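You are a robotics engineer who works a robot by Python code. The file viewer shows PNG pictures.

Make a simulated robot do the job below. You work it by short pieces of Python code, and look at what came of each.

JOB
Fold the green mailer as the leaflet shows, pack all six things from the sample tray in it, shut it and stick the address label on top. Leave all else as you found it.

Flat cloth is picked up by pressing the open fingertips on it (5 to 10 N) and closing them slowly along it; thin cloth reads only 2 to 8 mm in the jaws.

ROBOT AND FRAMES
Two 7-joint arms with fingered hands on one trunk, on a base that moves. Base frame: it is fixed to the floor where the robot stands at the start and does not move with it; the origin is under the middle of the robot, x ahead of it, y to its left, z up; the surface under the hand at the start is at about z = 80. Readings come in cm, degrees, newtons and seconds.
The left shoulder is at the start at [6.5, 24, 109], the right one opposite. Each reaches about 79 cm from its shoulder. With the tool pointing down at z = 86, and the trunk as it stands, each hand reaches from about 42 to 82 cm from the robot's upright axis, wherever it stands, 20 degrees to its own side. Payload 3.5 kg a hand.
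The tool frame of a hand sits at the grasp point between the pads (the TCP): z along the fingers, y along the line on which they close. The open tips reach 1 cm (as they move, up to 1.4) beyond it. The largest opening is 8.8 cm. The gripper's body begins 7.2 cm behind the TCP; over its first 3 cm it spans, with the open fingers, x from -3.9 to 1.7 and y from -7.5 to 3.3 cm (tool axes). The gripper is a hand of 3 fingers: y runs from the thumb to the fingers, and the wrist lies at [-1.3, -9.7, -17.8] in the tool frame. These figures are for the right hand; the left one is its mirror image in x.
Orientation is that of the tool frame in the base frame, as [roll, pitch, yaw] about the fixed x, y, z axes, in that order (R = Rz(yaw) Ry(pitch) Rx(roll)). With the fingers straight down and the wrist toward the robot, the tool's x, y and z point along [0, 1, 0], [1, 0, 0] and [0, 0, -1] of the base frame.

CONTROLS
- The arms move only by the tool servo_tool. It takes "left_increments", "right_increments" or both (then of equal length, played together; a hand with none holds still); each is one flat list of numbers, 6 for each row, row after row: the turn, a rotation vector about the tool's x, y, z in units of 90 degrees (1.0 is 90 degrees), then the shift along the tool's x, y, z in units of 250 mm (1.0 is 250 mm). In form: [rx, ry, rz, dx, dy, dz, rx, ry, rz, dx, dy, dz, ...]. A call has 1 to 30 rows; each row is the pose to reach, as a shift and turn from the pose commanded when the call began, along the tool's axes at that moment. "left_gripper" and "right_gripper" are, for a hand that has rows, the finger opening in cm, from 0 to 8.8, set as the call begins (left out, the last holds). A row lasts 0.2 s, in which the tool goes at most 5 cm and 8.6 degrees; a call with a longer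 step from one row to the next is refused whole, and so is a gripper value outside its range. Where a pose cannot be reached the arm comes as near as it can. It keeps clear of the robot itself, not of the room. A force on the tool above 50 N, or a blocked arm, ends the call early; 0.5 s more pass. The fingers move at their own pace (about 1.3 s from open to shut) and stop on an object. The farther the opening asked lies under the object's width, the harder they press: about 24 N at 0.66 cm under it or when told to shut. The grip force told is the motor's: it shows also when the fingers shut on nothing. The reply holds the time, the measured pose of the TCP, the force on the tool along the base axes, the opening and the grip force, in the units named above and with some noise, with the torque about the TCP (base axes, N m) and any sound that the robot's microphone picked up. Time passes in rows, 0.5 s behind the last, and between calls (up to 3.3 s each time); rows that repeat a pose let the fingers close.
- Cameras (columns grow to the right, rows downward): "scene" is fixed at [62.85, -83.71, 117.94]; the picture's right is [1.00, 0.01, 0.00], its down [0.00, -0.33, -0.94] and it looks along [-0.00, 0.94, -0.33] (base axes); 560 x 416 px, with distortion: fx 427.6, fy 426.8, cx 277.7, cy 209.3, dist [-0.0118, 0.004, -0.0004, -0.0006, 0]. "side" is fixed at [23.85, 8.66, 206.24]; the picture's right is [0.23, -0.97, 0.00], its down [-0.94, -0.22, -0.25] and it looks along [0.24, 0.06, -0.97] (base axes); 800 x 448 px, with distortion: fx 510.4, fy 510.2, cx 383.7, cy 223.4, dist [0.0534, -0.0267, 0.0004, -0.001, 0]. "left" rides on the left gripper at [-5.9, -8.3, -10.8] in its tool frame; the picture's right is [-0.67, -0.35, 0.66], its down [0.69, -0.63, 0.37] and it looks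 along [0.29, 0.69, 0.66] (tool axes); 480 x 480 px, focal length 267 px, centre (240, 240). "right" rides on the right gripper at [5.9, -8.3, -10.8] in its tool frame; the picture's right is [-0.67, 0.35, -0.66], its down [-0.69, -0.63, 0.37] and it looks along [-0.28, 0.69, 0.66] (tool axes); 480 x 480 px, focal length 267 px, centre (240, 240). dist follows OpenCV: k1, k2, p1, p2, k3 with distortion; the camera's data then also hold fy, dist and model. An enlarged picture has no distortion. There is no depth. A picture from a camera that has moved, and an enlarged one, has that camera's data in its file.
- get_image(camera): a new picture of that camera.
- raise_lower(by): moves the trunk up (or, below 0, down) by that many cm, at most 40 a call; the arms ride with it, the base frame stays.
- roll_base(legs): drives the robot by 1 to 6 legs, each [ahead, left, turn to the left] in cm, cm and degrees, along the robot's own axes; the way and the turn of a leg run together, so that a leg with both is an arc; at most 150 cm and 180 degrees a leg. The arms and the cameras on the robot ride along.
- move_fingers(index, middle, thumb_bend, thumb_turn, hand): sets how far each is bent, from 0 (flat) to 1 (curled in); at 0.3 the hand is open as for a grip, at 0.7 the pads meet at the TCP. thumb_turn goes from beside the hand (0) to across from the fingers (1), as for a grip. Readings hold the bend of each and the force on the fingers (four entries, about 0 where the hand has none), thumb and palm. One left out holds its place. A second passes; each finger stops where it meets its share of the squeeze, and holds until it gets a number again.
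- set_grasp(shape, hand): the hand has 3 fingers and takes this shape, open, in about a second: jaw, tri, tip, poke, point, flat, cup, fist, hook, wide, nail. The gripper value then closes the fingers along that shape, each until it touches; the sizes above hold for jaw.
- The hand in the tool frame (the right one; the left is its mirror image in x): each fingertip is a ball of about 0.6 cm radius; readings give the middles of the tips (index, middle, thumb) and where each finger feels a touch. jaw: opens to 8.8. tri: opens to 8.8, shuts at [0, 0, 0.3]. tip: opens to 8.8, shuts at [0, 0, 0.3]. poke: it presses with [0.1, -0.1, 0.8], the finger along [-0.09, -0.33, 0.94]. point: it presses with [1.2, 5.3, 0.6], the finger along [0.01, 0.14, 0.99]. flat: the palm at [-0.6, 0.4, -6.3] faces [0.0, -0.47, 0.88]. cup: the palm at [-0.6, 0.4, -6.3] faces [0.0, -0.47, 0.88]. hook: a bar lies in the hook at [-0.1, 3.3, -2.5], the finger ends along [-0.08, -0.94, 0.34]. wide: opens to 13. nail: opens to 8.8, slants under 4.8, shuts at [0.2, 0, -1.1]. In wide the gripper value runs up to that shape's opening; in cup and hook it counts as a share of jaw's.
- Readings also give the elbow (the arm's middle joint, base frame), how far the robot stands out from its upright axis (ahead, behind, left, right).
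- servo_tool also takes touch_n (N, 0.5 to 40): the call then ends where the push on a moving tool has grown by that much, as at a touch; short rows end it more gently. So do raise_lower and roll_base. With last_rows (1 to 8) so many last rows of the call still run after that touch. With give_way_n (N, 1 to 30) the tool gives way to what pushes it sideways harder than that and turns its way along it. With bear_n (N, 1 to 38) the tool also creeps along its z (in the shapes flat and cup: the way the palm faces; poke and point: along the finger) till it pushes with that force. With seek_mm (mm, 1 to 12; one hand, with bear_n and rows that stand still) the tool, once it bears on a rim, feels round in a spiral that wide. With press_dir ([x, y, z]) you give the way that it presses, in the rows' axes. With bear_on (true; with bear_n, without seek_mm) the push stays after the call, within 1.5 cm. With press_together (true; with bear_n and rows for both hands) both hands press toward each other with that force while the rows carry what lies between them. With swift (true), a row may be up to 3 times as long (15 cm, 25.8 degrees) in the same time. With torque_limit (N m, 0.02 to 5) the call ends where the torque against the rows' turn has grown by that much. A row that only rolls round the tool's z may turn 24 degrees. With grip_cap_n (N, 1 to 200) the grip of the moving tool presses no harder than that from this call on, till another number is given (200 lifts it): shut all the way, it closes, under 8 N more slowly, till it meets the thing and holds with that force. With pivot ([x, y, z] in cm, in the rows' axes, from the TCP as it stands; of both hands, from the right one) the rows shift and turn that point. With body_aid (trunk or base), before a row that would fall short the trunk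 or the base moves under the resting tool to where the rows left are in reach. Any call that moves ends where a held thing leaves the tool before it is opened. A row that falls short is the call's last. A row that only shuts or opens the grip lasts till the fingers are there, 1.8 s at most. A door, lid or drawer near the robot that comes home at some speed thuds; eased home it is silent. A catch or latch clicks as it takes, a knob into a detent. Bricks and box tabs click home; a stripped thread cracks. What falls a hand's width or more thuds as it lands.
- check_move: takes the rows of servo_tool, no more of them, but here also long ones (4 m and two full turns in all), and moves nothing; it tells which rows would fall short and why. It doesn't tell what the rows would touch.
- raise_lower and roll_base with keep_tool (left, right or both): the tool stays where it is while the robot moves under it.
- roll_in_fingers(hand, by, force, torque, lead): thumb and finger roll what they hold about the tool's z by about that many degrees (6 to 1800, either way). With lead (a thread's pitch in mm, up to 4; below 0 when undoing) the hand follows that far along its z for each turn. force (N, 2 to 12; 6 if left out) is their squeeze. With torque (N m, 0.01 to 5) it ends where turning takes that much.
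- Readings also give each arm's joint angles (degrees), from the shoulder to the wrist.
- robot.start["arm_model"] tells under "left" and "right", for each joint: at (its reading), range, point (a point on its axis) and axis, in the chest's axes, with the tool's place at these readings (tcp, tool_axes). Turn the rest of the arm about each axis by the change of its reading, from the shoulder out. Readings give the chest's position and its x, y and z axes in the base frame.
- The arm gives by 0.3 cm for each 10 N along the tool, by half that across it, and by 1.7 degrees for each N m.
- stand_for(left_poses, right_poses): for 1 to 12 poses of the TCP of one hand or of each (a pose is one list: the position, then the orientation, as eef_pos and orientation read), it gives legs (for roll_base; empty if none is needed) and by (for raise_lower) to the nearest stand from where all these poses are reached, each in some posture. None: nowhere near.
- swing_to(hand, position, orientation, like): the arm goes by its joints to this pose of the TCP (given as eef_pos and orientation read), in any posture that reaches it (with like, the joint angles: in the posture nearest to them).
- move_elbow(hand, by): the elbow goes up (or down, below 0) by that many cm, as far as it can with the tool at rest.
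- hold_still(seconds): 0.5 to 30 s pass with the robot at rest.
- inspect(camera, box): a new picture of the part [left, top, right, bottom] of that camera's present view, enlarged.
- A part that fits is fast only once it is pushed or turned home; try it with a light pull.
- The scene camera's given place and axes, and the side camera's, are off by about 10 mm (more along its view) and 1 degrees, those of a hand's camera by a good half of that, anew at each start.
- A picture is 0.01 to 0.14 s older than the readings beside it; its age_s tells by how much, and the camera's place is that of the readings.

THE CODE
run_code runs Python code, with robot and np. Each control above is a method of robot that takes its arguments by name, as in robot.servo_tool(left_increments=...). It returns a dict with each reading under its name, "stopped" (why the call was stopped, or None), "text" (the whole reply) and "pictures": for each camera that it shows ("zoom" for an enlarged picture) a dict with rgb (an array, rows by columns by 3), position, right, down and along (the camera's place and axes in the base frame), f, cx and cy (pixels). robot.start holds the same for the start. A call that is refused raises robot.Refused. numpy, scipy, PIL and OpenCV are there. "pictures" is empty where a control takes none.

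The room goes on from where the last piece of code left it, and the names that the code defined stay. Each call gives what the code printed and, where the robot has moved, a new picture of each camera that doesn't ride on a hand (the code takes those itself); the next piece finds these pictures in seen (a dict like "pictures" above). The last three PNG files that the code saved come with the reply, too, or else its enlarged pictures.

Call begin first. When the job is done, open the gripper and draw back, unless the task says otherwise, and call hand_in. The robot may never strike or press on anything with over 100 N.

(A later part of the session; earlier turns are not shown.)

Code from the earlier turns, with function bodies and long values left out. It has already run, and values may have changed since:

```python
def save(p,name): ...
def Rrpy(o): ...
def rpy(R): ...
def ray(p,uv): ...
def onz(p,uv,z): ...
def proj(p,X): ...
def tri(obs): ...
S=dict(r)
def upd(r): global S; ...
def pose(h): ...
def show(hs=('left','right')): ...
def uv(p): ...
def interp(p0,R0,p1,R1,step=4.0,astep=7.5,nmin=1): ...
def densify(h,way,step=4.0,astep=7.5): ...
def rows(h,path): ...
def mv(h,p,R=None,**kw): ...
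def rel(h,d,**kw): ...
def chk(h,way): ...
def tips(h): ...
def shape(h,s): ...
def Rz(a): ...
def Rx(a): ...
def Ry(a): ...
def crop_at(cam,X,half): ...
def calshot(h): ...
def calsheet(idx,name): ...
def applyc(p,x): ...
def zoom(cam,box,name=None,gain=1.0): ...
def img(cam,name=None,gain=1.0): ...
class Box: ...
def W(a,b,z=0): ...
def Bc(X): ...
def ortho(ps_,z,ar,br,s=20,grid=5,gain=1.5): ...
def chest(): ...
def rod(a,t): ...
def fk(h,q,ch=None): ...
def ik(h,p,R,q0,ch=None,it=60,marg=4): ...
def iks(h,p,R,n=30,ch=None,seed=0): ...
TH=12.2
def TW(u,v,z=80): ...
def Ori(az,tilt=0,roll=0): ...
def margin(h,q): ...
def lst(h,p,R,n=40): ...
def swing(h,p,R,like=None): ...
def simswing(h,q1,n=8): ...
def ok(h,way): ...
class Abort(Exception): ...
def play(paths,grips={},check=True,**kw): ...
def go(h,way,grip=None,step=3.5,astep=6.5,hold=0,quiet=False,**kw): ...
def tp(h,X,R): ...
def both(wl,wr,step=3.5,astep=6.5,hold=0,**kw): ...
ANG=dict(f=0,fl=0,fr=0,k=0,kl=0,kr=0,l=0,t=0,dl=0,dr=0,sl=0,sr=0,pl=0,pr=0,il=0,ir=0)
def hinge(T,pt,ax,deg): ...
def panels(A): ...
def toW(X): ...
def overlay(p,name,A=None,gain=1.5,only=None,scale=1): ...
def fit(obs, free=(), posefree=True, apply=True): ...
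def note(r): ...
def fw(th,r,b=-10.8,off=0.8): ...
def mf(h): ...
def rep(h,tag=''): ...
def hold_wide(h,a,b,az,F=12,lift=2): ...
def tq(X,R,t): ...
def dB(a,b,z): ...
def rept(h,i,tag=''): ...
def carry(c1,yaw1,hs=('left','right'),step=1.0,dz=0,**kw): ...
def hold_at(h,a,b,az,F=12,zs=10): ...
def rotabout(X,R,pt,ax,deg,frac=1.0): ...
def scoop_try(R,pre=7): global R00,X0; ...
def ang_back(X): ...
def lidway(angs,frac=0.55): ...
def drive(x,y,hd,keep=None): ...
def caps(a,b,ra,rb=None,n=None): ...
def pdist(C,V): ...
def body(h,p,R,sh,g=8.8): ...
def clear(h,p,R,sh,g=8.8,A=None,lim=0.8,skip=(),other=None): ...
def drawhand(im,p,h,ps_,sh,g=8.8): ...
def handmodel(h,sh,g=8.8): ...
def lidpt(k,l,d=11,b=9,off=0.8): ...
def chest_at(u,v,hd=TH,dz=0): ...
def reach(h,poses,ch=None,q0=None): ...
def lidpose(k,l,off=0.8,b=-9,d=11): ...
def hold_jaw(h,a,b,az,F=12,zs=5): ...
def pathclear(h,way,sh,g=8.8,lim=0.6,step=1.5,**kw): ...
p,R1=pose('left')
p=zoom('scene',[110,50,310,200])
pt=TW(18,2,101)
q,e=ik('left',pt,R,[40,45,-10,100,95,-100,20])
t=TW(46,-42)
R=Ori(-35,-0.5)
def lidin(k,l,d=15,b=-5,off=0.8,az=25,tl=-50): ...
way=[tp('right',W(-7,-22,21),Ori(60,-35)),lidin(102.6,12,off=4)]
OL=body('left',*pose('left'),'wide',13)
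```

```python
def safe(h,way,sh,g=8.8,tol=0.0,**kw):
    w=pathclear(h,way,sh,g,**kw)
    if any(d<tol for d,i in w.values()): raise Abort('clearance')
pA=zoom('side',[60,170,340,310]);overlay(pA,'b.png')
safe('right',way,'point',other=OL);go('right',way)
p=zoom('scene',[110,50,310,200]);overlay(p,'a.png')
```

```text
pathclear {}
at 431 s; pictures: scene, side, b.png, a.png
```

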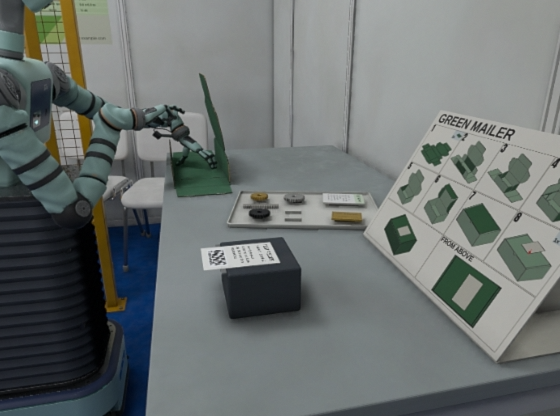

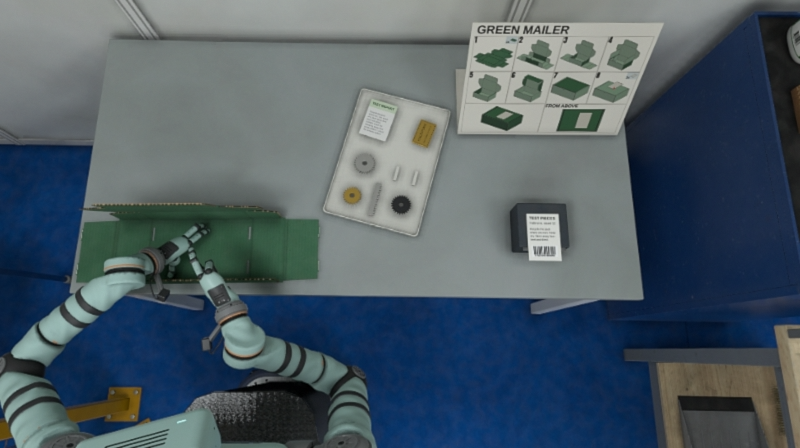

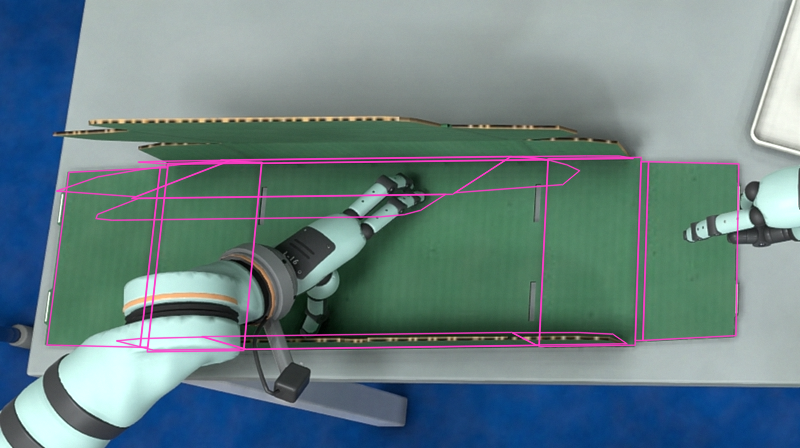

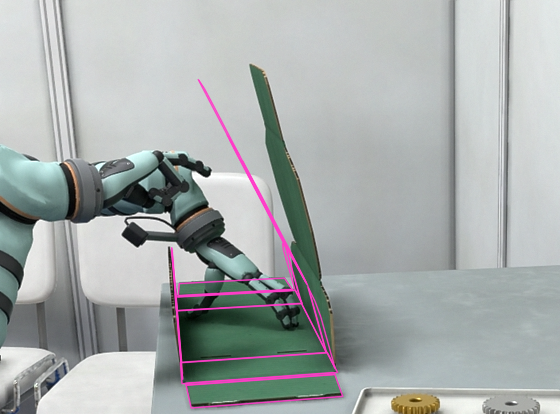

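```python
fit([(pA,'dr',5,(562,127)),(pA,'dl',5,(54,133)),(pA,'kr',2,(625,149)),(pA,'kl',2,(139,146))],['k','l'],posefree=False)
def lidback(kls,d=20):
    for k,l in kls:
        go('right',[lidin(k,l,d=d,tl=-50+(102-k)*0.4)],step=1.0,hold=2);rept('right',0,(k,l))
go('right',[lidin(93,10,d=20,off=3)])
lidback([(93,10),(86,5),(80,0),(75,-5)])
p=zoom('scene',[110,50,310,200]);overlay(p,'a.png',A={**ANG,'k':75,'l':-5})
go('right',[lidin(93,10,d=20,off=3)],step=1.2,hold=3)
p=zoom('scene',[110,50,310,200]);overlay(p,'b.png',A={**ANG,'k':88,'l':3})
```

```text
d [ 0. -0. -0.] {'k': np.float64(93.7), 'l': np.float64(7.3)} res cm [-0.05 -0.01  0.07  0.01 -0.49 -0.43 -0.08  0.38]
box [37.46 58.44 80.  ] 13.68 uv [30.32 10.77]
(93, 10) tip [ 2.27 -4.93 27.62] F [ 0.1   0.29 -0.24] ff [0.1, 0.0, 0.1, 0.0, 0.1, 0.0] touch None
(86, 5) tip [ 7.28 -5.02 28.17] F [0.1  0.1  0.39] ff [0.1, 0.0, 0.0, 0.0, 0.0, 0.0] touch None
(80, 0) tip [11.94 -5.02 27.76] F [ 0.03  0.09 -0.06] ff [0.2, 0.0, 0.0, 0.0, 0.0, 0.0] touch None
(75, -5) tip [16.23 -5.1  27.08] F [-0.31 -0.16 -0.29] ff [0.2, 0.0, 0.1, 0.1, 0.0, 0.1] touch None
at 442 s; pictures: scene, side, a.png, b.png
```

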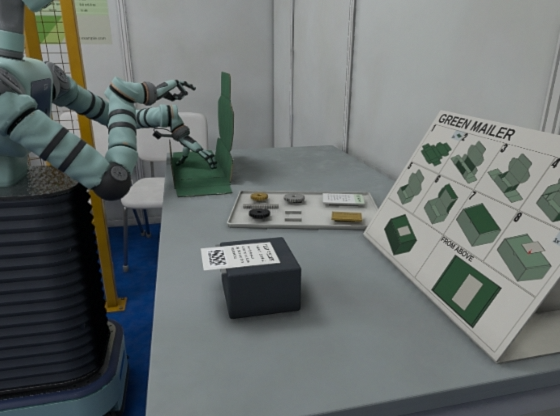

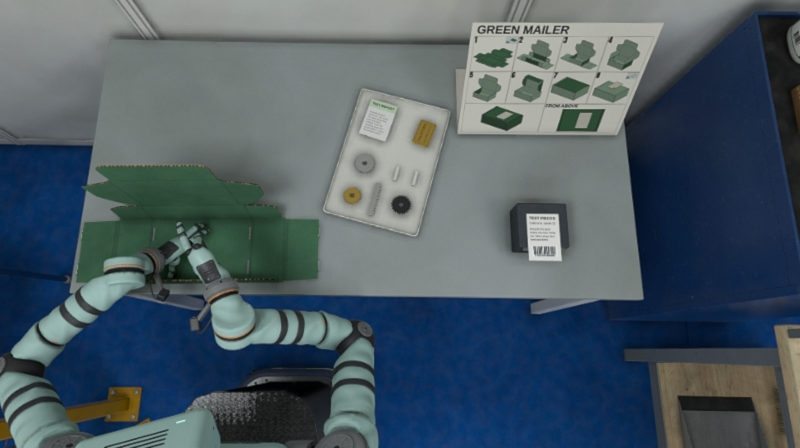

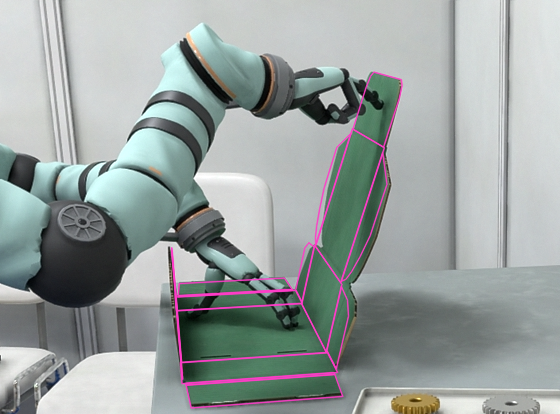

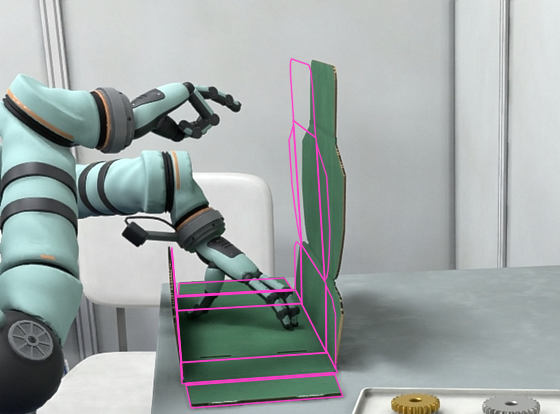

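```python
pA=zoom('side',[60,140,340,300]);
ANG.update(k=80,l=7,f=87);overlay(pA,'b.png');overlay(p,'a.png')
def ppt(n,a,b,off,A=None):
    R,t=panels({**ANG,**(A or {})})['T_'+n];return toW(R@np.array([a,b,off])+t)
def earpose(n,phi,az,tl,s=5.8,zc=2.6,off=0.75,A=None):
    h='right' if n[1]=='r' else 'left';sg=-1 if h=='right' else 1;fa=1 if n[0]=='k' else -1
    return tp(h,ppt(n,fa*(8.15+zc),sg*(12.3+s),-off,{**(A or {}),n:phi}),Ori(-sg*az,tl))
KS=[(0,105),(15,102),(30,97),(45,90),(60,85),(75,80),(90,78),(105,78),(118,78),(127,78)]
for phi,az in KS:
    A={'kr':phi,'k':80+min(phi,30)/5}
    print(phi,clear('right',*earpose('kr',phi,az,-15,A=A),'point',A=A,other=OL))
way=[tp('right',W(-3,-16,24),Ori(50,-35)),tp('right',W(2,-24,14),Ori(90,-20)),tp('right',W(11,-23.5,6),Ori(105,-15)),earpose('kr',0,105,-15,off=2.2)]
pathclear('right',way,'point',other=OL)
print(ok('right',way+[earpose('kr',phi,az,-15) for phi,az in KS]))
```

```text
0 [(-0.1, 'index', 'kr'), (-0.0, 'tip', 'kr'), (0.7, 'thumb', 'kr')]
15 [(0.0, 'index', 'kr'), (-0.0, 'tip', 'kr')]
30 [(-0.0, 'tip', 'kr'), (0.2, 'index', 'kr')]
45 [(-0.0, 'tip', 'kr'), (0.2, 'index', 'kr')]
60 [(-0.0, 'tip', 'kr'), (0.3, 'index', 'kr')]
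75 [(-0.0, 'tip', 'kr'), (0.3, 'index', 'kr')]
90 [(-0.1, 'tip', 'kr'), (0.4, 'index', 'kr')]
105 [(-0.1, 'tip', 'kr'), (0.4, 'index', 'kr')]
118 [(-0.1, 'tip', 'kr'), (0.4, 'index', 'kr')]
127 [(-0.0, 'tip', 'kr'), (0.4, 'index', 'kr')]
pathclear {}
right hand would fall short: row 3, 4, 5, 6 (row 3: the arm is stretched; short by 4.1 cm and 5.0 degrees; another posture of the arm reaches the last pose; with body_aid the robot looks for a place from which the rows are in reach)
False
at 442 s; pictures: scene, side, b.png, a.png
```

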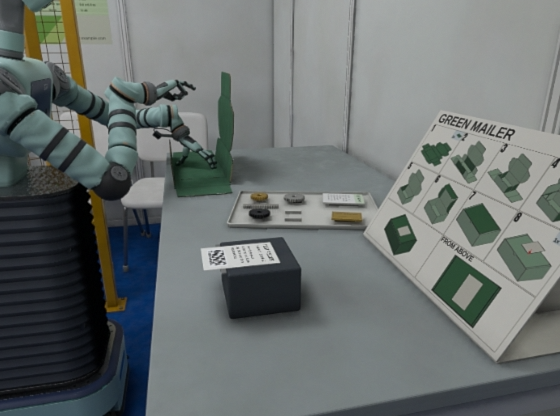

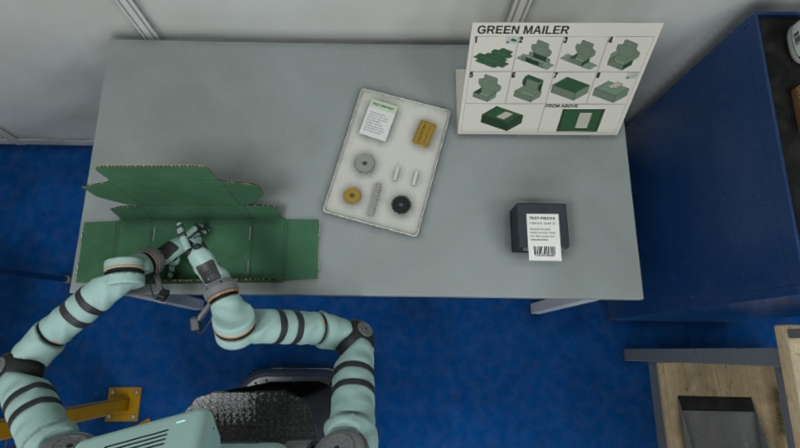

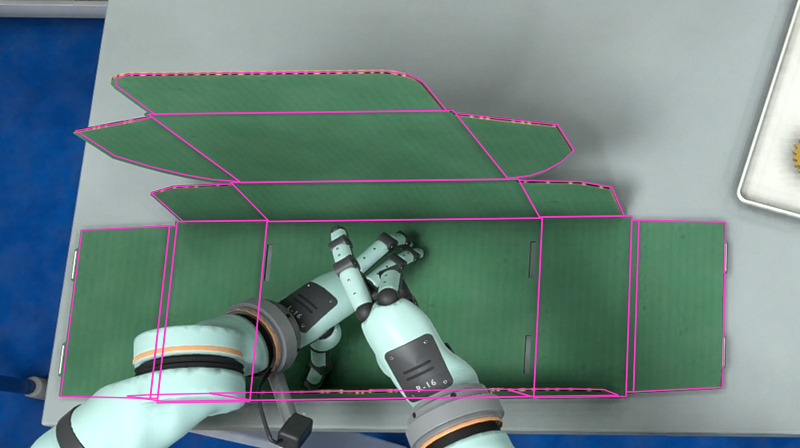

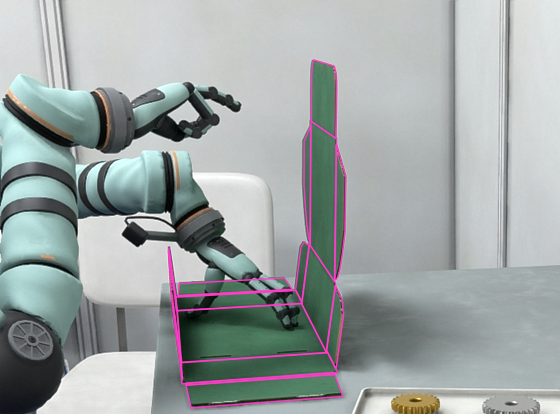

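```python
go('right',way[:2])
rel('left',[0,0,1.5],quiet=True)
t=TW(46,-34);drive(t[0],t[1],TH,keep='both')
hold_at('left',-1,3,-35,F=12,zs=1.0)
OL=body('left',*pose('left'),'wide',13)
safe('right',way[2:],'point',other=OL)
go('right',way[2:])
for grp in ((0,1),(2,3),(4,5,6),(7,8,9)):
    go('right',[earpose('kr',KS[i][0],KS[i][1],-15,A={'k':80+min(KS[i][0],30)/5}) for i in grp],step=0.7,hold=2);rept('right',0,KS[grp[-1]][0])
    if np.linalg.norm(mf('right'))>5: break
pA=zoom('side',[60,140,340,300]);overlay(pA,'b.png',A={**ANG,'kr':127,'k':86})
img('right','a.png',1.3)
```

```text
[-3.17, 33.85, 12.8] None
hold [array([ 4.49, -1.66,  0.88]), array([ 5.35, -0.61,  0.85]), array([-6.84,  6.85,  0.75])] [0.1, 4.9, 0.1, 0.1, 6.5, 0.0]
pathclear {}
15 tip [  7.8  -18.24   2.84] F [ 0.69 -0.24  0.13] ff [0.6, 0.1, 0.0, 0.0, 0.0, 0.0] touch [[1.54, 5.6, 0.4], None, None]
45 tip [  4.91 -16.88   2.94] F [ 0.47 -0.09 -0.52] ff [1.2, 0.1, 0.0, 0.0, 0.1, 0.0] touch [[1.53, 5.77, 0.42], None, None]
90 tip [  2.22 -13.08   3.23] F [ 0.55 -1.16  0.21] ff [0.9, 0.0, 0.0, 0.1, 0.0, 0.1] touch [[1.54, 5.72, 0.42], None, None]
127 tip [ 3.53 -9.55  2.96] F [-0.39 -1.5   0.11] ff [1.1, 0.1, 0.0, 0.0, 0.1, 0.1] touch [[0.78, 5.84, 0.41], None, None]
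at 462 s; pictures: scene, side, b.png, a.png
```

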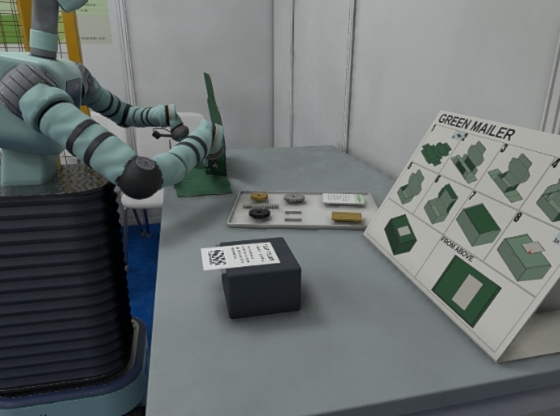

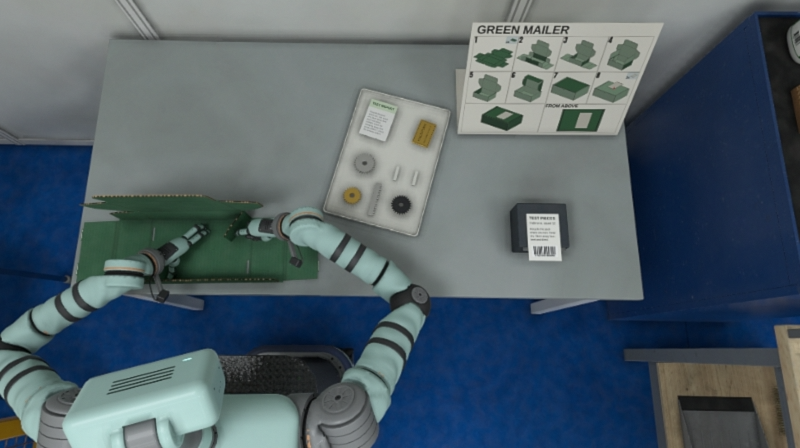

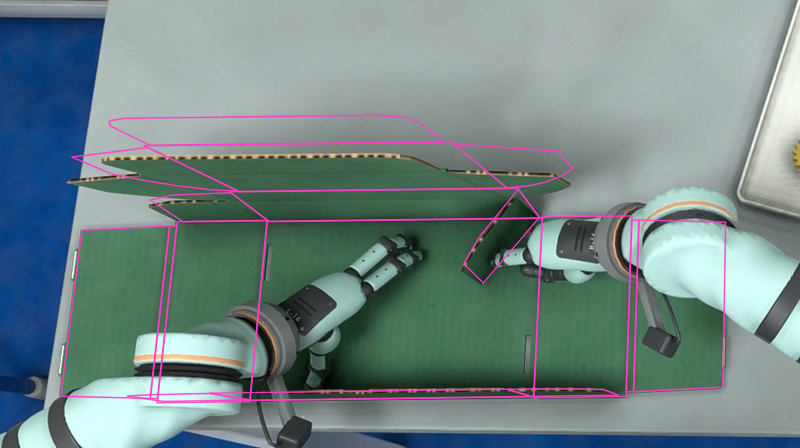

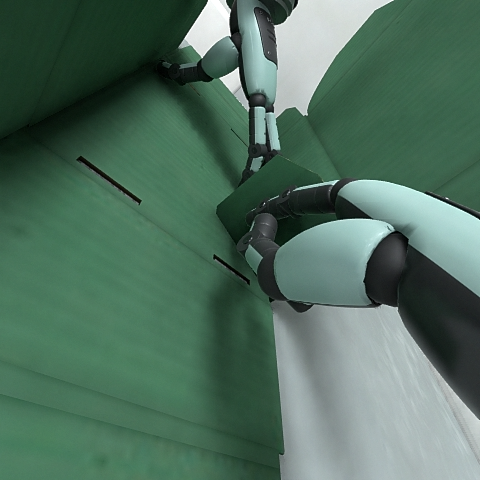

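```python
ANG['k']=91
go('right',[earpose('kr',a,78,-15) for a in (115,100,85,70)]+[tp('right',W(0,-21,4),Ori(78,-15))],step=1.2)
ANG['kr']=90
pA=zoom('side',[160,180,300,290]);overlay(pA,'b.png')
```

```text
at 465 s; pictures: scene, side, b.png
```

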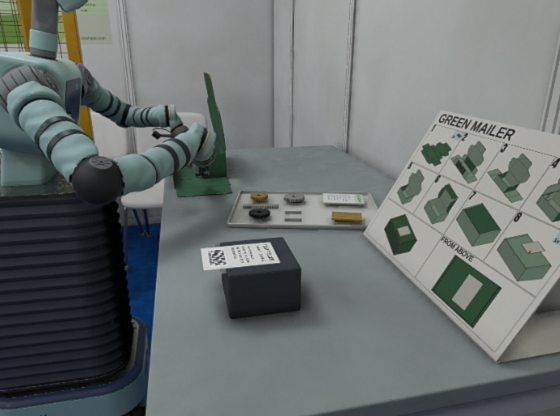

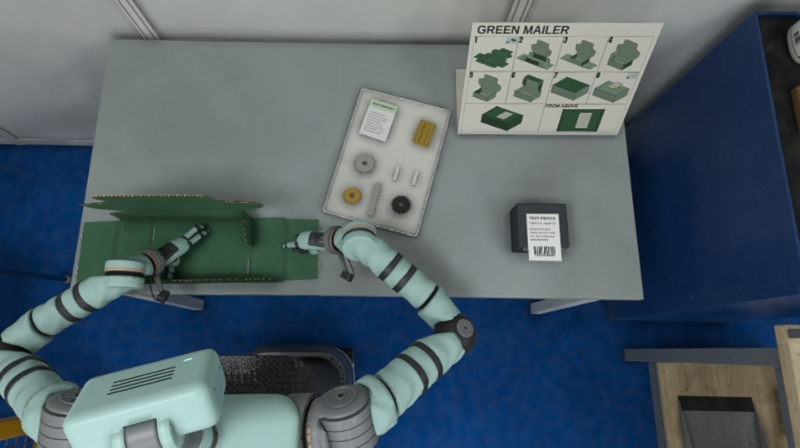

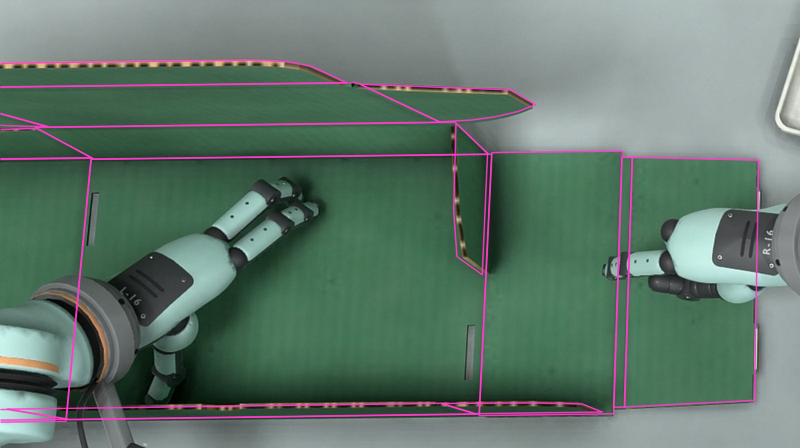

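```python
ANG['kr']=87;ANG['f']=87
FS=[(0,68),(15,70),(30,74),(45,78),(60,82),(75,86),(90,90),(105,94),(118,98),(128,100)]
bad=False
for phi,az in FS:
    A={'fr':phi,'f':87+min(phi,30)/10}
    c=clear('right',*earpose('fr',phi,az,-15,A=A),'point',A=A,other=OL);print(phi,c)
    bad|=any(d<0 and n!='fr' for d,k,n in c)
way=[tp('right',W(-3,-24,5),Ori(75,-15)),tp('right',W(-11.5,-23,4),Ori(68,-15)),earpose('fr',0,68,-15,off=2.2)]
pathclear('right',way,'point',other=OL)
print(bad,ok('right',way+[earpose('fr',phi,az,-15) for phi,az in FS]))
```

```text
0 [(-0.0, 'index', 'fr'), (-0.0, 'tip', 'fr')]
15 [(-0.0, 'tip', 'fr'), (0.1, 'index', 'fr')]
30 [(-0.0, 'tip', 'fr'), (0.2, 'index', 'fr')]
45 [(-0.0, 'tip', 'fr'), (0.3, 'index', 'fr')]
60 [(-0.1, 'tip', 'fr'), (0.3, 'index', 'fr')]
75 [(-0.1, 'tip', 'fr'), (0.4, 'index', 'fr')]
90 [(-0.1, 'tip', 'fr'), (0.4, 'index', 'fr')]
105 [(-0.1, 'tip', 'fr'), (0.4, 'index', 'fr')]
118 [(-0.1, 'tip', 'fr'), (0.1, 'middle', 'kr'), (0.4, 'index', 'fr')]
128 [(-0.4, 'middle', 'kr'), (-0.0, 'tip', 'fr'), (0.4, 'index', 'fr')]
pathclear {}
True True
at 465 s; pictures: scene, side
```

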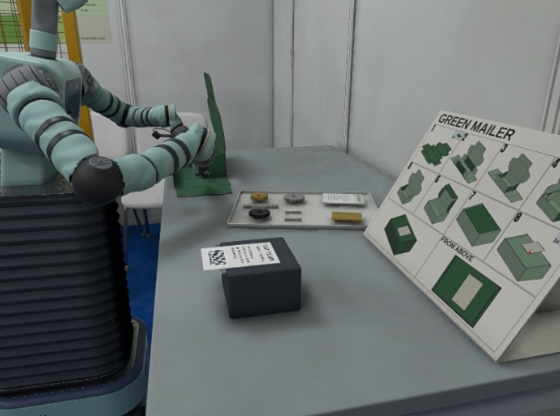

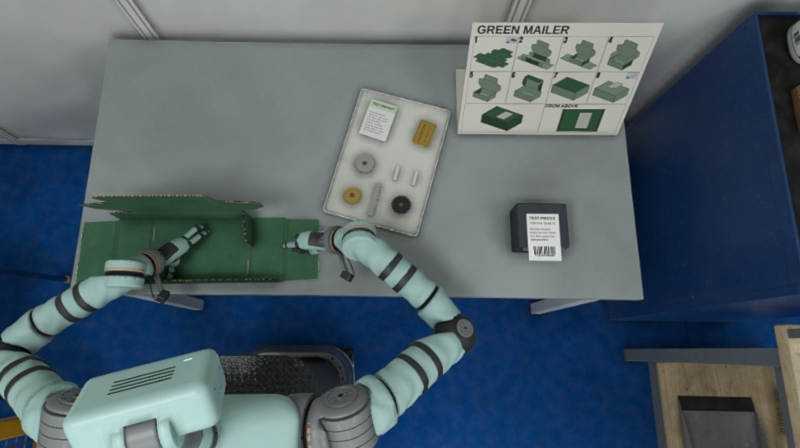

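```python
FS=[(0,68),(15,70),(30,74),(45,78),(60,82),(75,84),(90,85),(105,85),(118,85),(128,85)]
def foldear(n,SEQ,A0,other,s=5.8):
    h='right' if n[1]=='r' else 'left'
    P=[earpose(n,phi,az,-15,s=s,A=A0(phi)) for phi,az in SEQ]
    for (phi,az),q in zip(SEQ,P):
        c=[x for x in clear(h,*q,'point',A={**A0(phi),n:phi},other=other,lim=0.3) if x[2]!=n]
        if c: print(phi,c)
        if any(d<0 for d,k,m in c): raise Abort('clear')
    return h,P
def runear(h,P,SEQ):
    for grp in ((0,1),(2,3),(4,5,6),(7,8,9)):
        go(h,[P[i] for i in grp],step=0.7,hold=2);rept(h,0,SEQ[grp[-1]][0])
        if np.linalg.norm(mf(h))>5: raise Abort('force')
h,P=foldear('fr',FS,lambda phi:{'f':87+min(phi,30)/10},OL,s=5.4)
safe('right',way,'point',other=OL);go('right',way)
runear(h,P,FS)
pA=zoom('side',[160,200,300,300]);overlay(pA,'a.png',A={**ANG,'fr':128,'f':90})
go('right',P[::-1][1:5]+[tp('right',W(-3,-21,4),Ori(80,-15))],step=1.2)
ANG['fr']=88;ANG['f']=89
pA=zoom('side',[160,200,300,300]);overlay(pA,'b.png')
```

```text
pathclear {}
15 tip [ -7.83 -17.88   2.86] F [-0.79  0.05  0.19] ff [1.0, 0.1, 0.0, 0.1, 0.0, 0.0] touch [[0.95, 5.64, 0.39], None, None]
45 tip [ -4.79 -16.66   2.82] F [-0.99 -0.9   0.18] ff [1.0, 0.0, 0.1, 0.0, 0.1, 0.1] touch [[0.79, 5.75, 0.35], None, None]
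90 tip [ -2.71 -13.36   2.65] F [-0.29 -0.86  0.48] ff [0.6, 0.0, 0.0, 0.0, 0.1, 0.0] touch [[0.84, 5.62, 0.53], None, None]
128 tip [-3.28 -9.66  2.72] F [ 0.5  -0.84 -0.03] ff [0.9, 0.1, 0.0, 0.0, 0.0, 0.0] touch [[1.52, 5.66, 0.54], None, None]
at 479 s; pictures: scene, side, a.png, b.png
```

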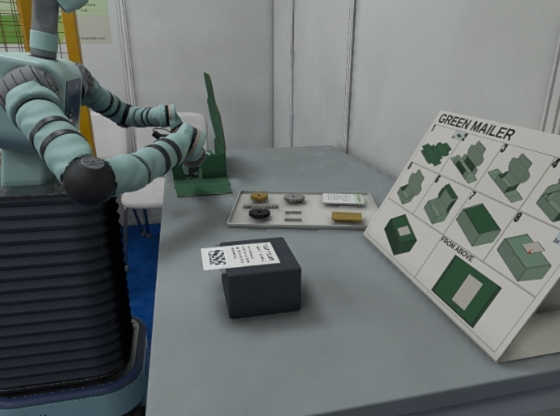

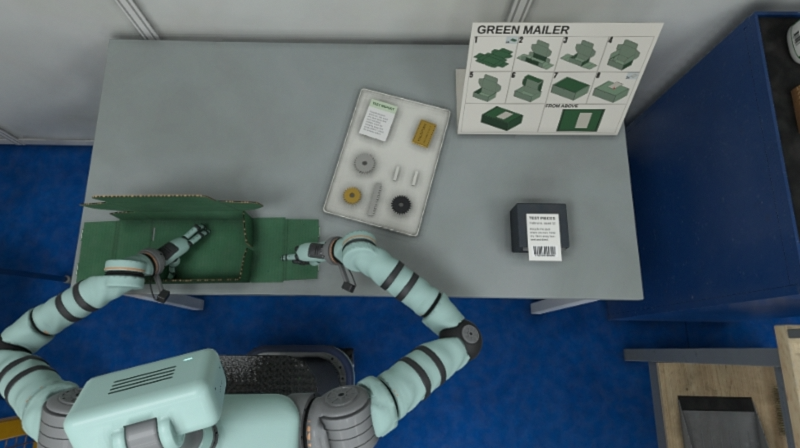

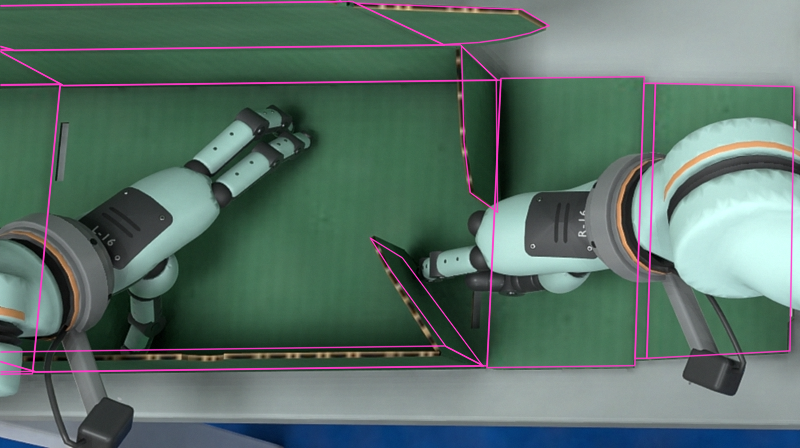

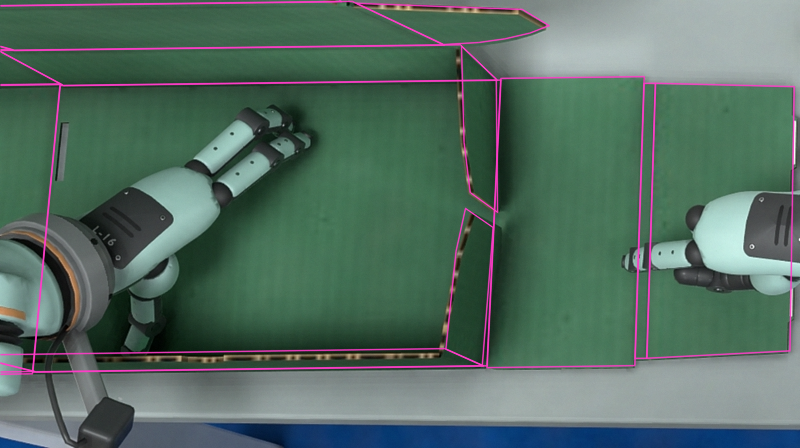

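```python
ANG.update(fr=87,f=86)
pT=img('side');print('leg foot',uv(onz(pT,(202,305),0)),uv(onz(pT,(533,310),0)))
KSL=[(0,98),(15,96),(30,93),(45,90),(60,85),(75,80),(90,78),(105,78),(118,78),(127,78)]
wayL=[tp('left',W(2,24,14),Ori(-80,-20)),tp('left',W(10.5,22.3,5),Ori(-98,-15)),earpose('kl',0,98,-15,off=2.0)]
for u_,v_ in ((38,-30),(40,-29)):
    print(u_,v_);ch=chest_at(u_,v_)
    reach('left',[(W(-1,3,12),Ori(-35,0))]+wayL+[earpose('kl',127,78,-15),tp('left',W(-11.5,23,4),Ori(-68,-15)),earpose('fl',128,85,-15)],ch)
    reach('right',[(W(-1,-2,1),Ori(45,0))],ch)
```

```text
leg foot [4.3  3.64] [136.04   3.13]
38 -30
left err 0.6 [  43.   23.  -14.  140.  110. -160.   94.] elb [ 6. -3.] 86.0 sh-wr 26
left err 0.0 [  26.   44.   32.   97.  160. -147.    3.] elb [ -7. -12.] 89.0 sh-wr 43
left err 0.0 [  49.   40.   13.   57.  151. -160.  -21.] elb [-2. -2.] 93.0 sh-wr 54
left err 0.0 [  46.   33.   17.   65.  144. -158.  -19.] elb [ 1. -2.] 90.0 sh-wr 53
left err 0.0 [  25.   14.   23.  111.  124. -144.   -2.] elb [  7. -12.] 81.0 sh-wr 38
left err 0.0 [  -5.   24.   46.  125.  148. -141.   -5.] elb [ -0. -29.] 83.0 sh-wr 32
left err 0.0 [  17.   19.   20.  119.  134. -143.   -1.] elb [  4. -17.] 81.0 sh-wr 35
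right err 0.0 [ 58.  24. -58. 118.  61. -99.  71.] elb [68.  2.] 90.0 sh-wr 35
40 -29
left err 1.6 [  41.   26.  -10.  140.  116. -160.   94.] elb [ 6. -3.] 87.0 sh-wr 26
left err 0.0 [  22.   50.   31.   95.  160. -140.   -6.] elb [ -7. -13.] 91.0 sh-wr 44
left err 0.0 [  47.   44.   11.   57.  154. -158.  -24.] elb [-2. -2.] 94.0 sh-wr 54
left err 0.0 [  44.   37.   15.   65.  146. -156.  -22.] elb [ 1. -2.] 91.0 sh-wr 53
left err 0.0 [  22.   19.   23.  111.  126. -140.   -5.] elb [  7. -13.] 81.0 sh-wr 38
left err 0.0 [  -8.   27.   47.  122.  149. -139.  -10.] elb [  1. -30.] 84.0 sh-wr 33
left err 0.0 [  14.   23.   21.  119.  136. -139.   -5.] elb [  4. -17.] 82.0 sh-wr 35
right err 0.0 [  58.   20.  -59.  117.   60. -102.   73.] elb [68.  3.] 90.0 sh-wr 36
at 479 s; pictures: none, as the robot has not moved
```

```python
go('right',[tp('right',W(-3,-23,16),Ori(65,-15))])
shape('right','wide')
p,R1=pose('left')
way=[(p+[0,0,2],R1),(W(-2,4,10),R1),(W(-4,12,13),Ori(-45,-5)),(W(-2,22,12),Ori(-70,-10))]
safe('left',way[1:],'wide',13,tol=-0.3);go('left',way)
shape('left','point')
R=Ori(45,-0.5)
way=[(W(-3,-12,14),R),(W(-1.5,-2,11),R),(W(-0.8,-2,3),R)]
safe('right',way,'wide',13);go('right',way,grip=13)
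t=TW(40,-30);drive(t[0],t[1],TH,keep='both')
hold_at('right',-0.8,-2,45,F=12,zs=1.5);show();print(S['left_joint angles'])
pA=zoom('side',[50,170,330,310]);overlay(pA,'b.png')
```

```text
pathclear {('thumb', 'f'): (0.5, 3)}
OFF left 0.47 0.9
pathclear {}
[-0.37, 40.13, 12.7] None
hold [array([4.1 , 3.43, 0.92]), array([5.04, 2.5 , 0.82]), array([-5.78, -6.84,  0.76])] [0.0, 7.2, 0.0, 0.0, 5.5, 0.0]
left p [30.39, 79.33, 91.56] o [170.6, 0.6, 33.8] F [0.7, 0.0, 0.6] w 8.08 ff [0.0, 0.0, 0.0, 0.0, 0.0, 0.0] elb [-3.41, 94.35, 102.97]
right p [37.29, 56.39, 79.58] o [179.0, -0.1, 148.4] F [-1.0, -2.2, 12.3] w 12.98 ff [0.0, 7.2, 0.0, 0.0, 5.5, 0.0] elb [40.47, 19.31, 95.79]
[0.0, 77.9, 17.6, 120.5, 136.9, -78.7, -23.4]
at 495 s; pictures: scene, side, b.png
```

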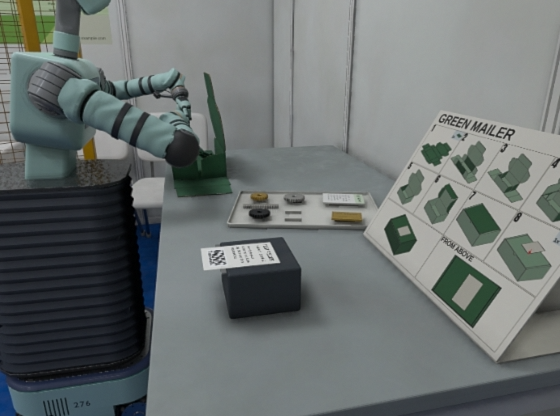

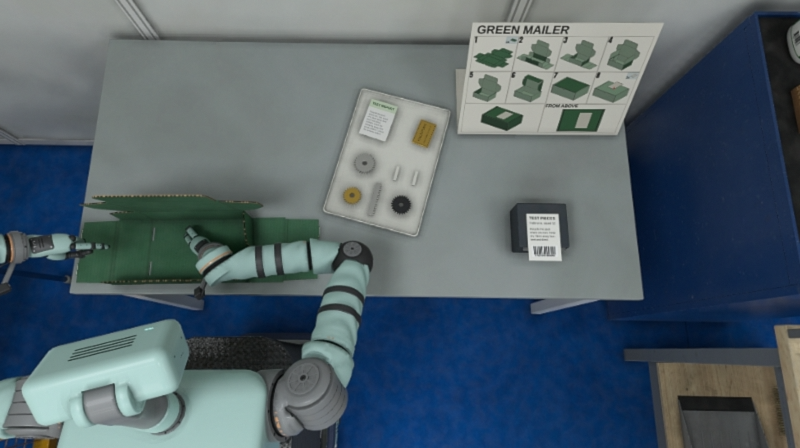

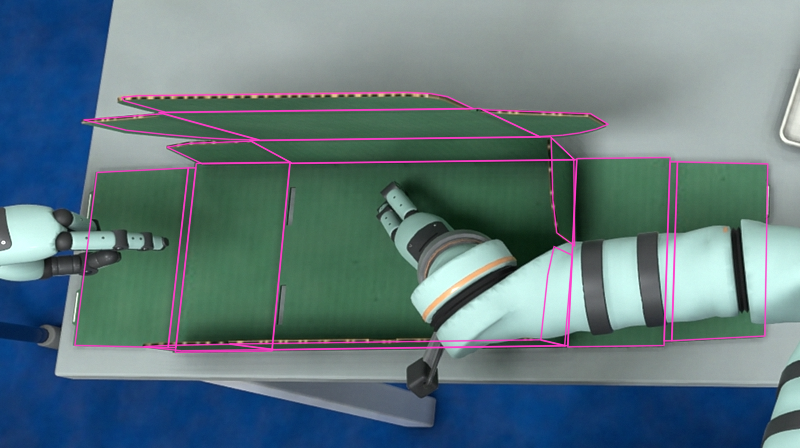

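```python
OR=body('right',*pose('right'),'wide',13)
h,P=foldear('kl',KSL,lambda phi:{'k':91},OR)
wayL=[tp('left',W(1,24,8),Ori(-80,-15)),tp('left',W(10.2,22.3,4.5),Ori(-98,-15)),earpose('kl',0,98,-15,off=2.0)]
safe('left',wayL,'point',other=OR);print(ok('left',wayL+P))
go('left',wayL);show(['left'])
runear(h,P,KSL);show(['left'])
pA=zoom('side',[50,180,220,300]);overlay(pA,'a.png',A={**ANG,'kl':127})
go('left',P[::-1][1:5]+[tp('left',W(1,21,4),Ori(-80,-15))],step=1.2)
ANG['kl']=88
pA=zoom('side',[50,180,220,300]);overlay(pA,'b.png');show(['left']);print(uv(S['left_elbow']))
```

```text
pathclear {}
True
left p [43.56, 83.79, 81.44] o [165.2, 0.1, 5.8] F [0.6, -0.5, 0.7] w 8.08 ff [0.0, 0.0, 0.0, 0.0, 0.1, 0.0] elb [15.35, 89.88, 96.45]
15 tip [ 7.31 18.1   2.73] F [1.28 0.05 0.01] ff [1.0, 0.1, 0.0, 0.0, 0.0, 0.0] touch [[-1.59, 5.8, 0.42], None, None]
45 tip [ 4.55 17.23  2.77] F [0.86 0.18 0.1 ] ff [0.8, 0.0, 0.0, 0.0, 0.0, 0.0] touch [[-1.58, 5.61, 0.41], None, None]
90 tip [ 2.21 13.21  2.59] F [ 0.21  0.75 -0.18] ff [0.8, 0.1, 0.0, 0.0, 0.1, 0.0] touch [[-1.56, 5.82, 0.43], None, None]
127 tip [3.05 9.53 2.62] F [-0.07  1.13 -0.72] ff [0.9, 0.0, 0.0, 0.1, 0.0, 0.1] touch [[-0.89, 5.94, 0.42], None, None]
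left p [36.86, 73.55, 81.32] o [165.3, 0.0, 25.7] F [0.0, 0.6, 0.1] w 0.0 ff [0.9, 0.0, 0.0, 0.1, 0.0, 0.1] elb [3.68, 91.15, 92.46]
left p [32.56, 84.4, 82.59] o [164.2, -0.1, 23.9] F [-0.3, -1.0, 0.3] w 0.0 ff [0.0, 0.0, 0.0, 0.0, 0.1, 0.0] elb [-0.65, 92.95, 96.23]
[-11.46 -19.18]
at 510 s; pictures: scene, side, a.png, b.png
```

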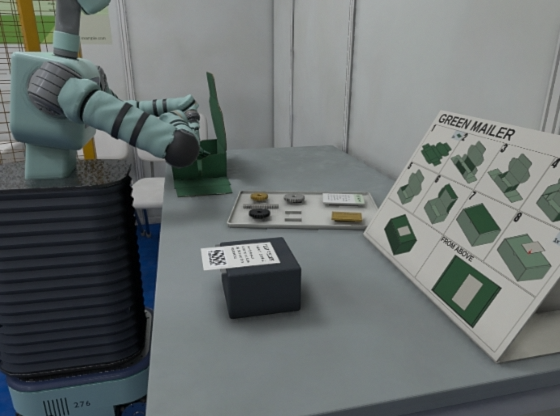

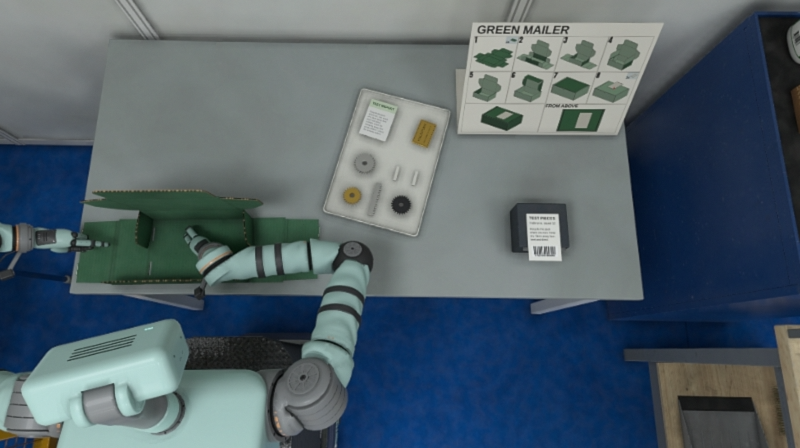

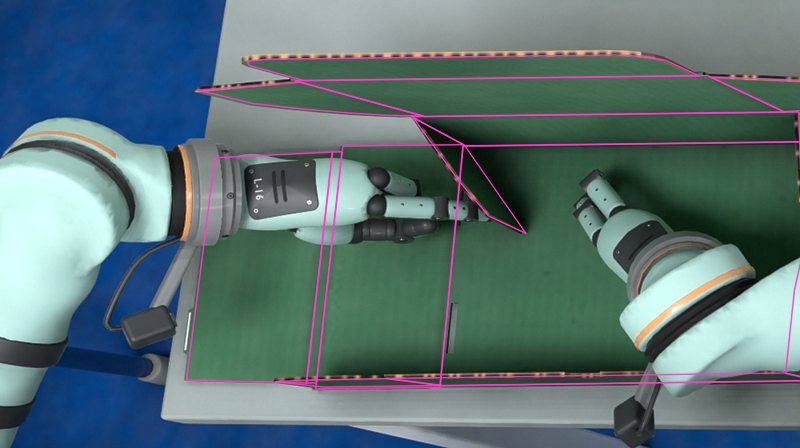

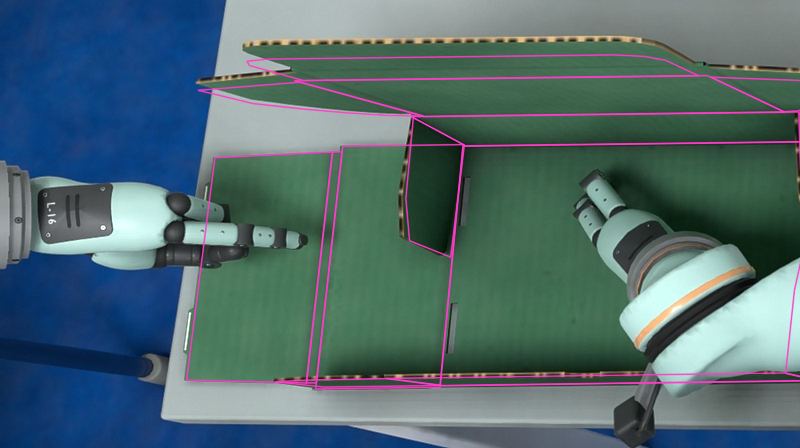

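```python
ANG.update(kl=87,k=90,l=6.5,f=87)
rel('right',[0,0,1.5],quiet=True)
t=TW(46,-36);drive(t[0],t[1],TH,keep='both')
hold_at('right',-0.8,-2,45,F=12,zs=1.0)
OR=body('right',*pose('right'),'wide',13)
FSL=[(0,78),(15,78),(30,80),(45,82),(60,84),(75,85),(90,85),(105,85),(118,85),(128,85)]
h,P=foldear('fl',FSL,lambda phi:{'f':87},OR,s=5.4)
wayL=[tp('left',W(-3,23,4.5),Ori(-80,-15)),tp('left',W(-10.8,22.5,4),Ori(-78,-15)),earpose('fl',0,78,-15,off=2.0,s=5.4)]
safe('left',wayL,'point',other=OR);print(ok('left',wayL+P))
go('left',wayL[:1]);print(uv(S['left_elbow']),S['left_elbow'][2])
go('left',wayL[1:]);print(uv(S['left_elbow']),S['left_elbow'][2])
runear(h,P,FSL);print(uv(S['left_elbow']),S['left_elbow'][2])
pA=zoom('side',[50,180,220,300]);overlay(pA,'a.png',A={**ANG,'fl':128})
go('left',P[::-1][1:5]+[tp('left',W(-2,21,4),Ori(-85,-15))],step=1.2)
ANG['fl']=88
pA=zoom('side',[50,180,220,300]);overlay(pA,'b.png')
```

```text
[-5.15, 33.54, 12.5] None
hold [array([3.99, 3.6 , 0.78]), array([5.01, 2.6 , 0.75]), array([-5.74, -6.78,  0.6 ])] [0.0, 7.2, 0.1, 0.0, 5.1, 0.0]
pathclear {}
True
[ -5.96 -22.52] 98.17
[ -5.85 -30.77] 96.91
15 tip [-7.71 18.04  2.85] F [-0.81 -0.23 -0.24] ff [1.0, 0.0, 0.1, 0.2, 0.0, 0.1] touch [[-0.6, 5.41, -0.02], None, None]
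45 tip [-4.92 16.73  2.89] F [-1.25  0.84 -0.2 ] ff [1.0, 0.0, 0.0, 0.0, 0.0, 0.1] touch [[-0.82, 5.72, 0.42], None, None]
90 tip [-2.9  13.37  2.91] F [-0.08  0.93  0.51] ff [0.8, 0.0, 0.0, 0.1, 0.1, 0.1] touch [[-0.7, 5.91, 0.44], None, None]
128 tip [-3.41  9.63  2.99] F [0.38 1.29 0.14] ff [1.1, 0.0, 0.0, 0.0, 0.1, 0.0] touch [[-1.48, 5.74, 0.36], None, None]
[ -3.92 -21.13] 94.85
at 531 s; pictures: scene, side, a.png, b.png
```

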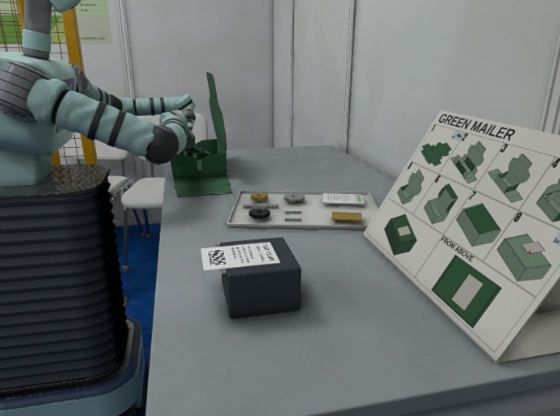

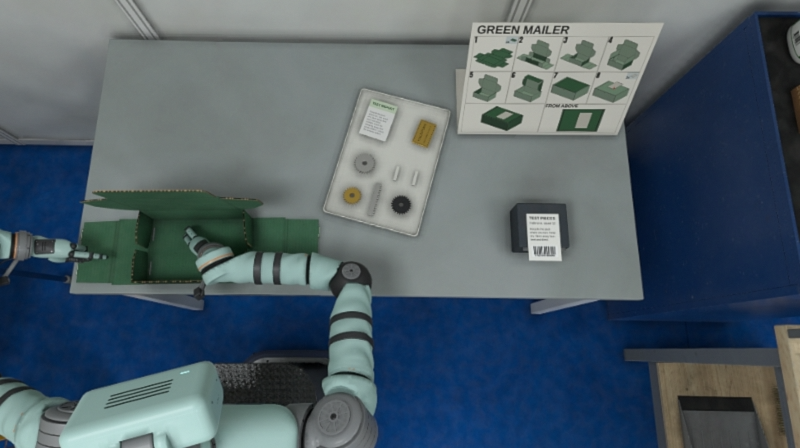

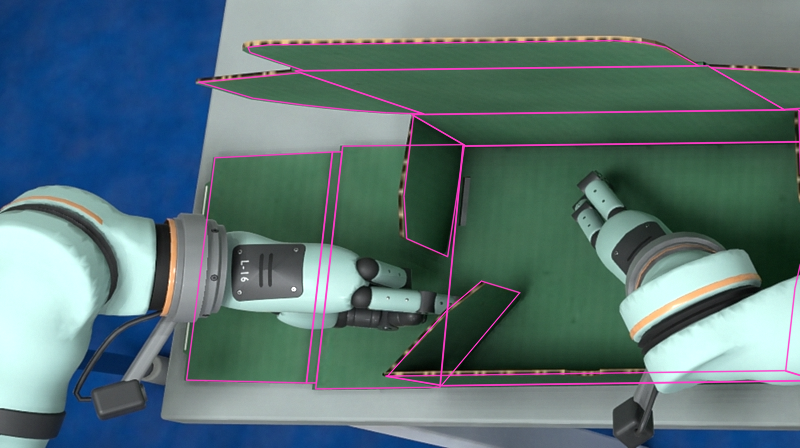

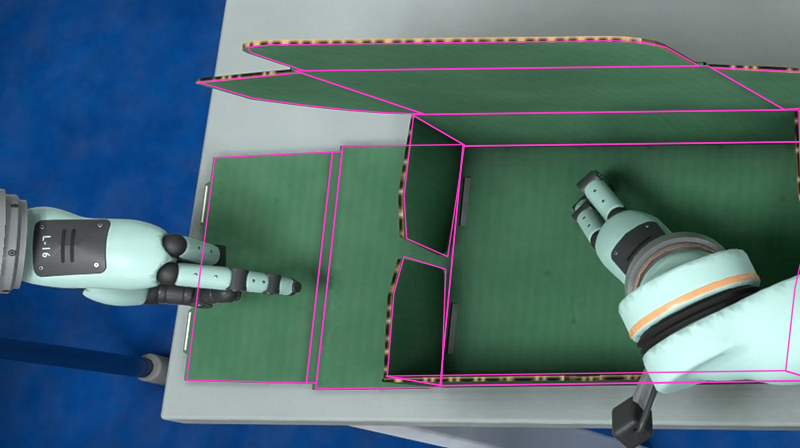

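```python
ANG.update(fl=87,f=85.5)
def lidinL(k,l,d=20,b=6,off=0.8,tl=-50): return tp('left',lidpt(k,l,d=d,b=b,off=-off),Ori(-25,tl))
way=[tp('left',W(-3,23,14),Ori(-70,-20)),tp('left',W(-3,15,26),Ori(-40,-35)),lidinL(90,6.5,off=3,tl=-42)]
safe('left',way,'point',other=OR);go('left',way);print(uv(S['left_elbow']),S['left_elbow'][2])
go('left',[lidinL(90,6,tl=-42),lidinL(80,4,tl=-40),lidinL(71,3,tl=-38)],step=1.0,hold=2);rept('left',0)
go('left',[lidinL(90,6.5,off=3,tl=-42)],step=1.2,hold=2)
ANG.update(k=81,l=6)
p=zoom('scene',[110,50,310,200]);overlay(p,'a.png')
pA=zoom('side',[50,150,330,310]);overlay(pA,'b.png')
```

```text
pathclear {}
[ -7.76 -24.85] 101.82
 tip [15.52  6.12 27.09] F [-0.05  0.44 -0.14] ff [0.1, 0.0, 0.0, 0.0, 0.0, 0.0] touch None
at 541 s; pictures: scene, side, a.png, b.png
```

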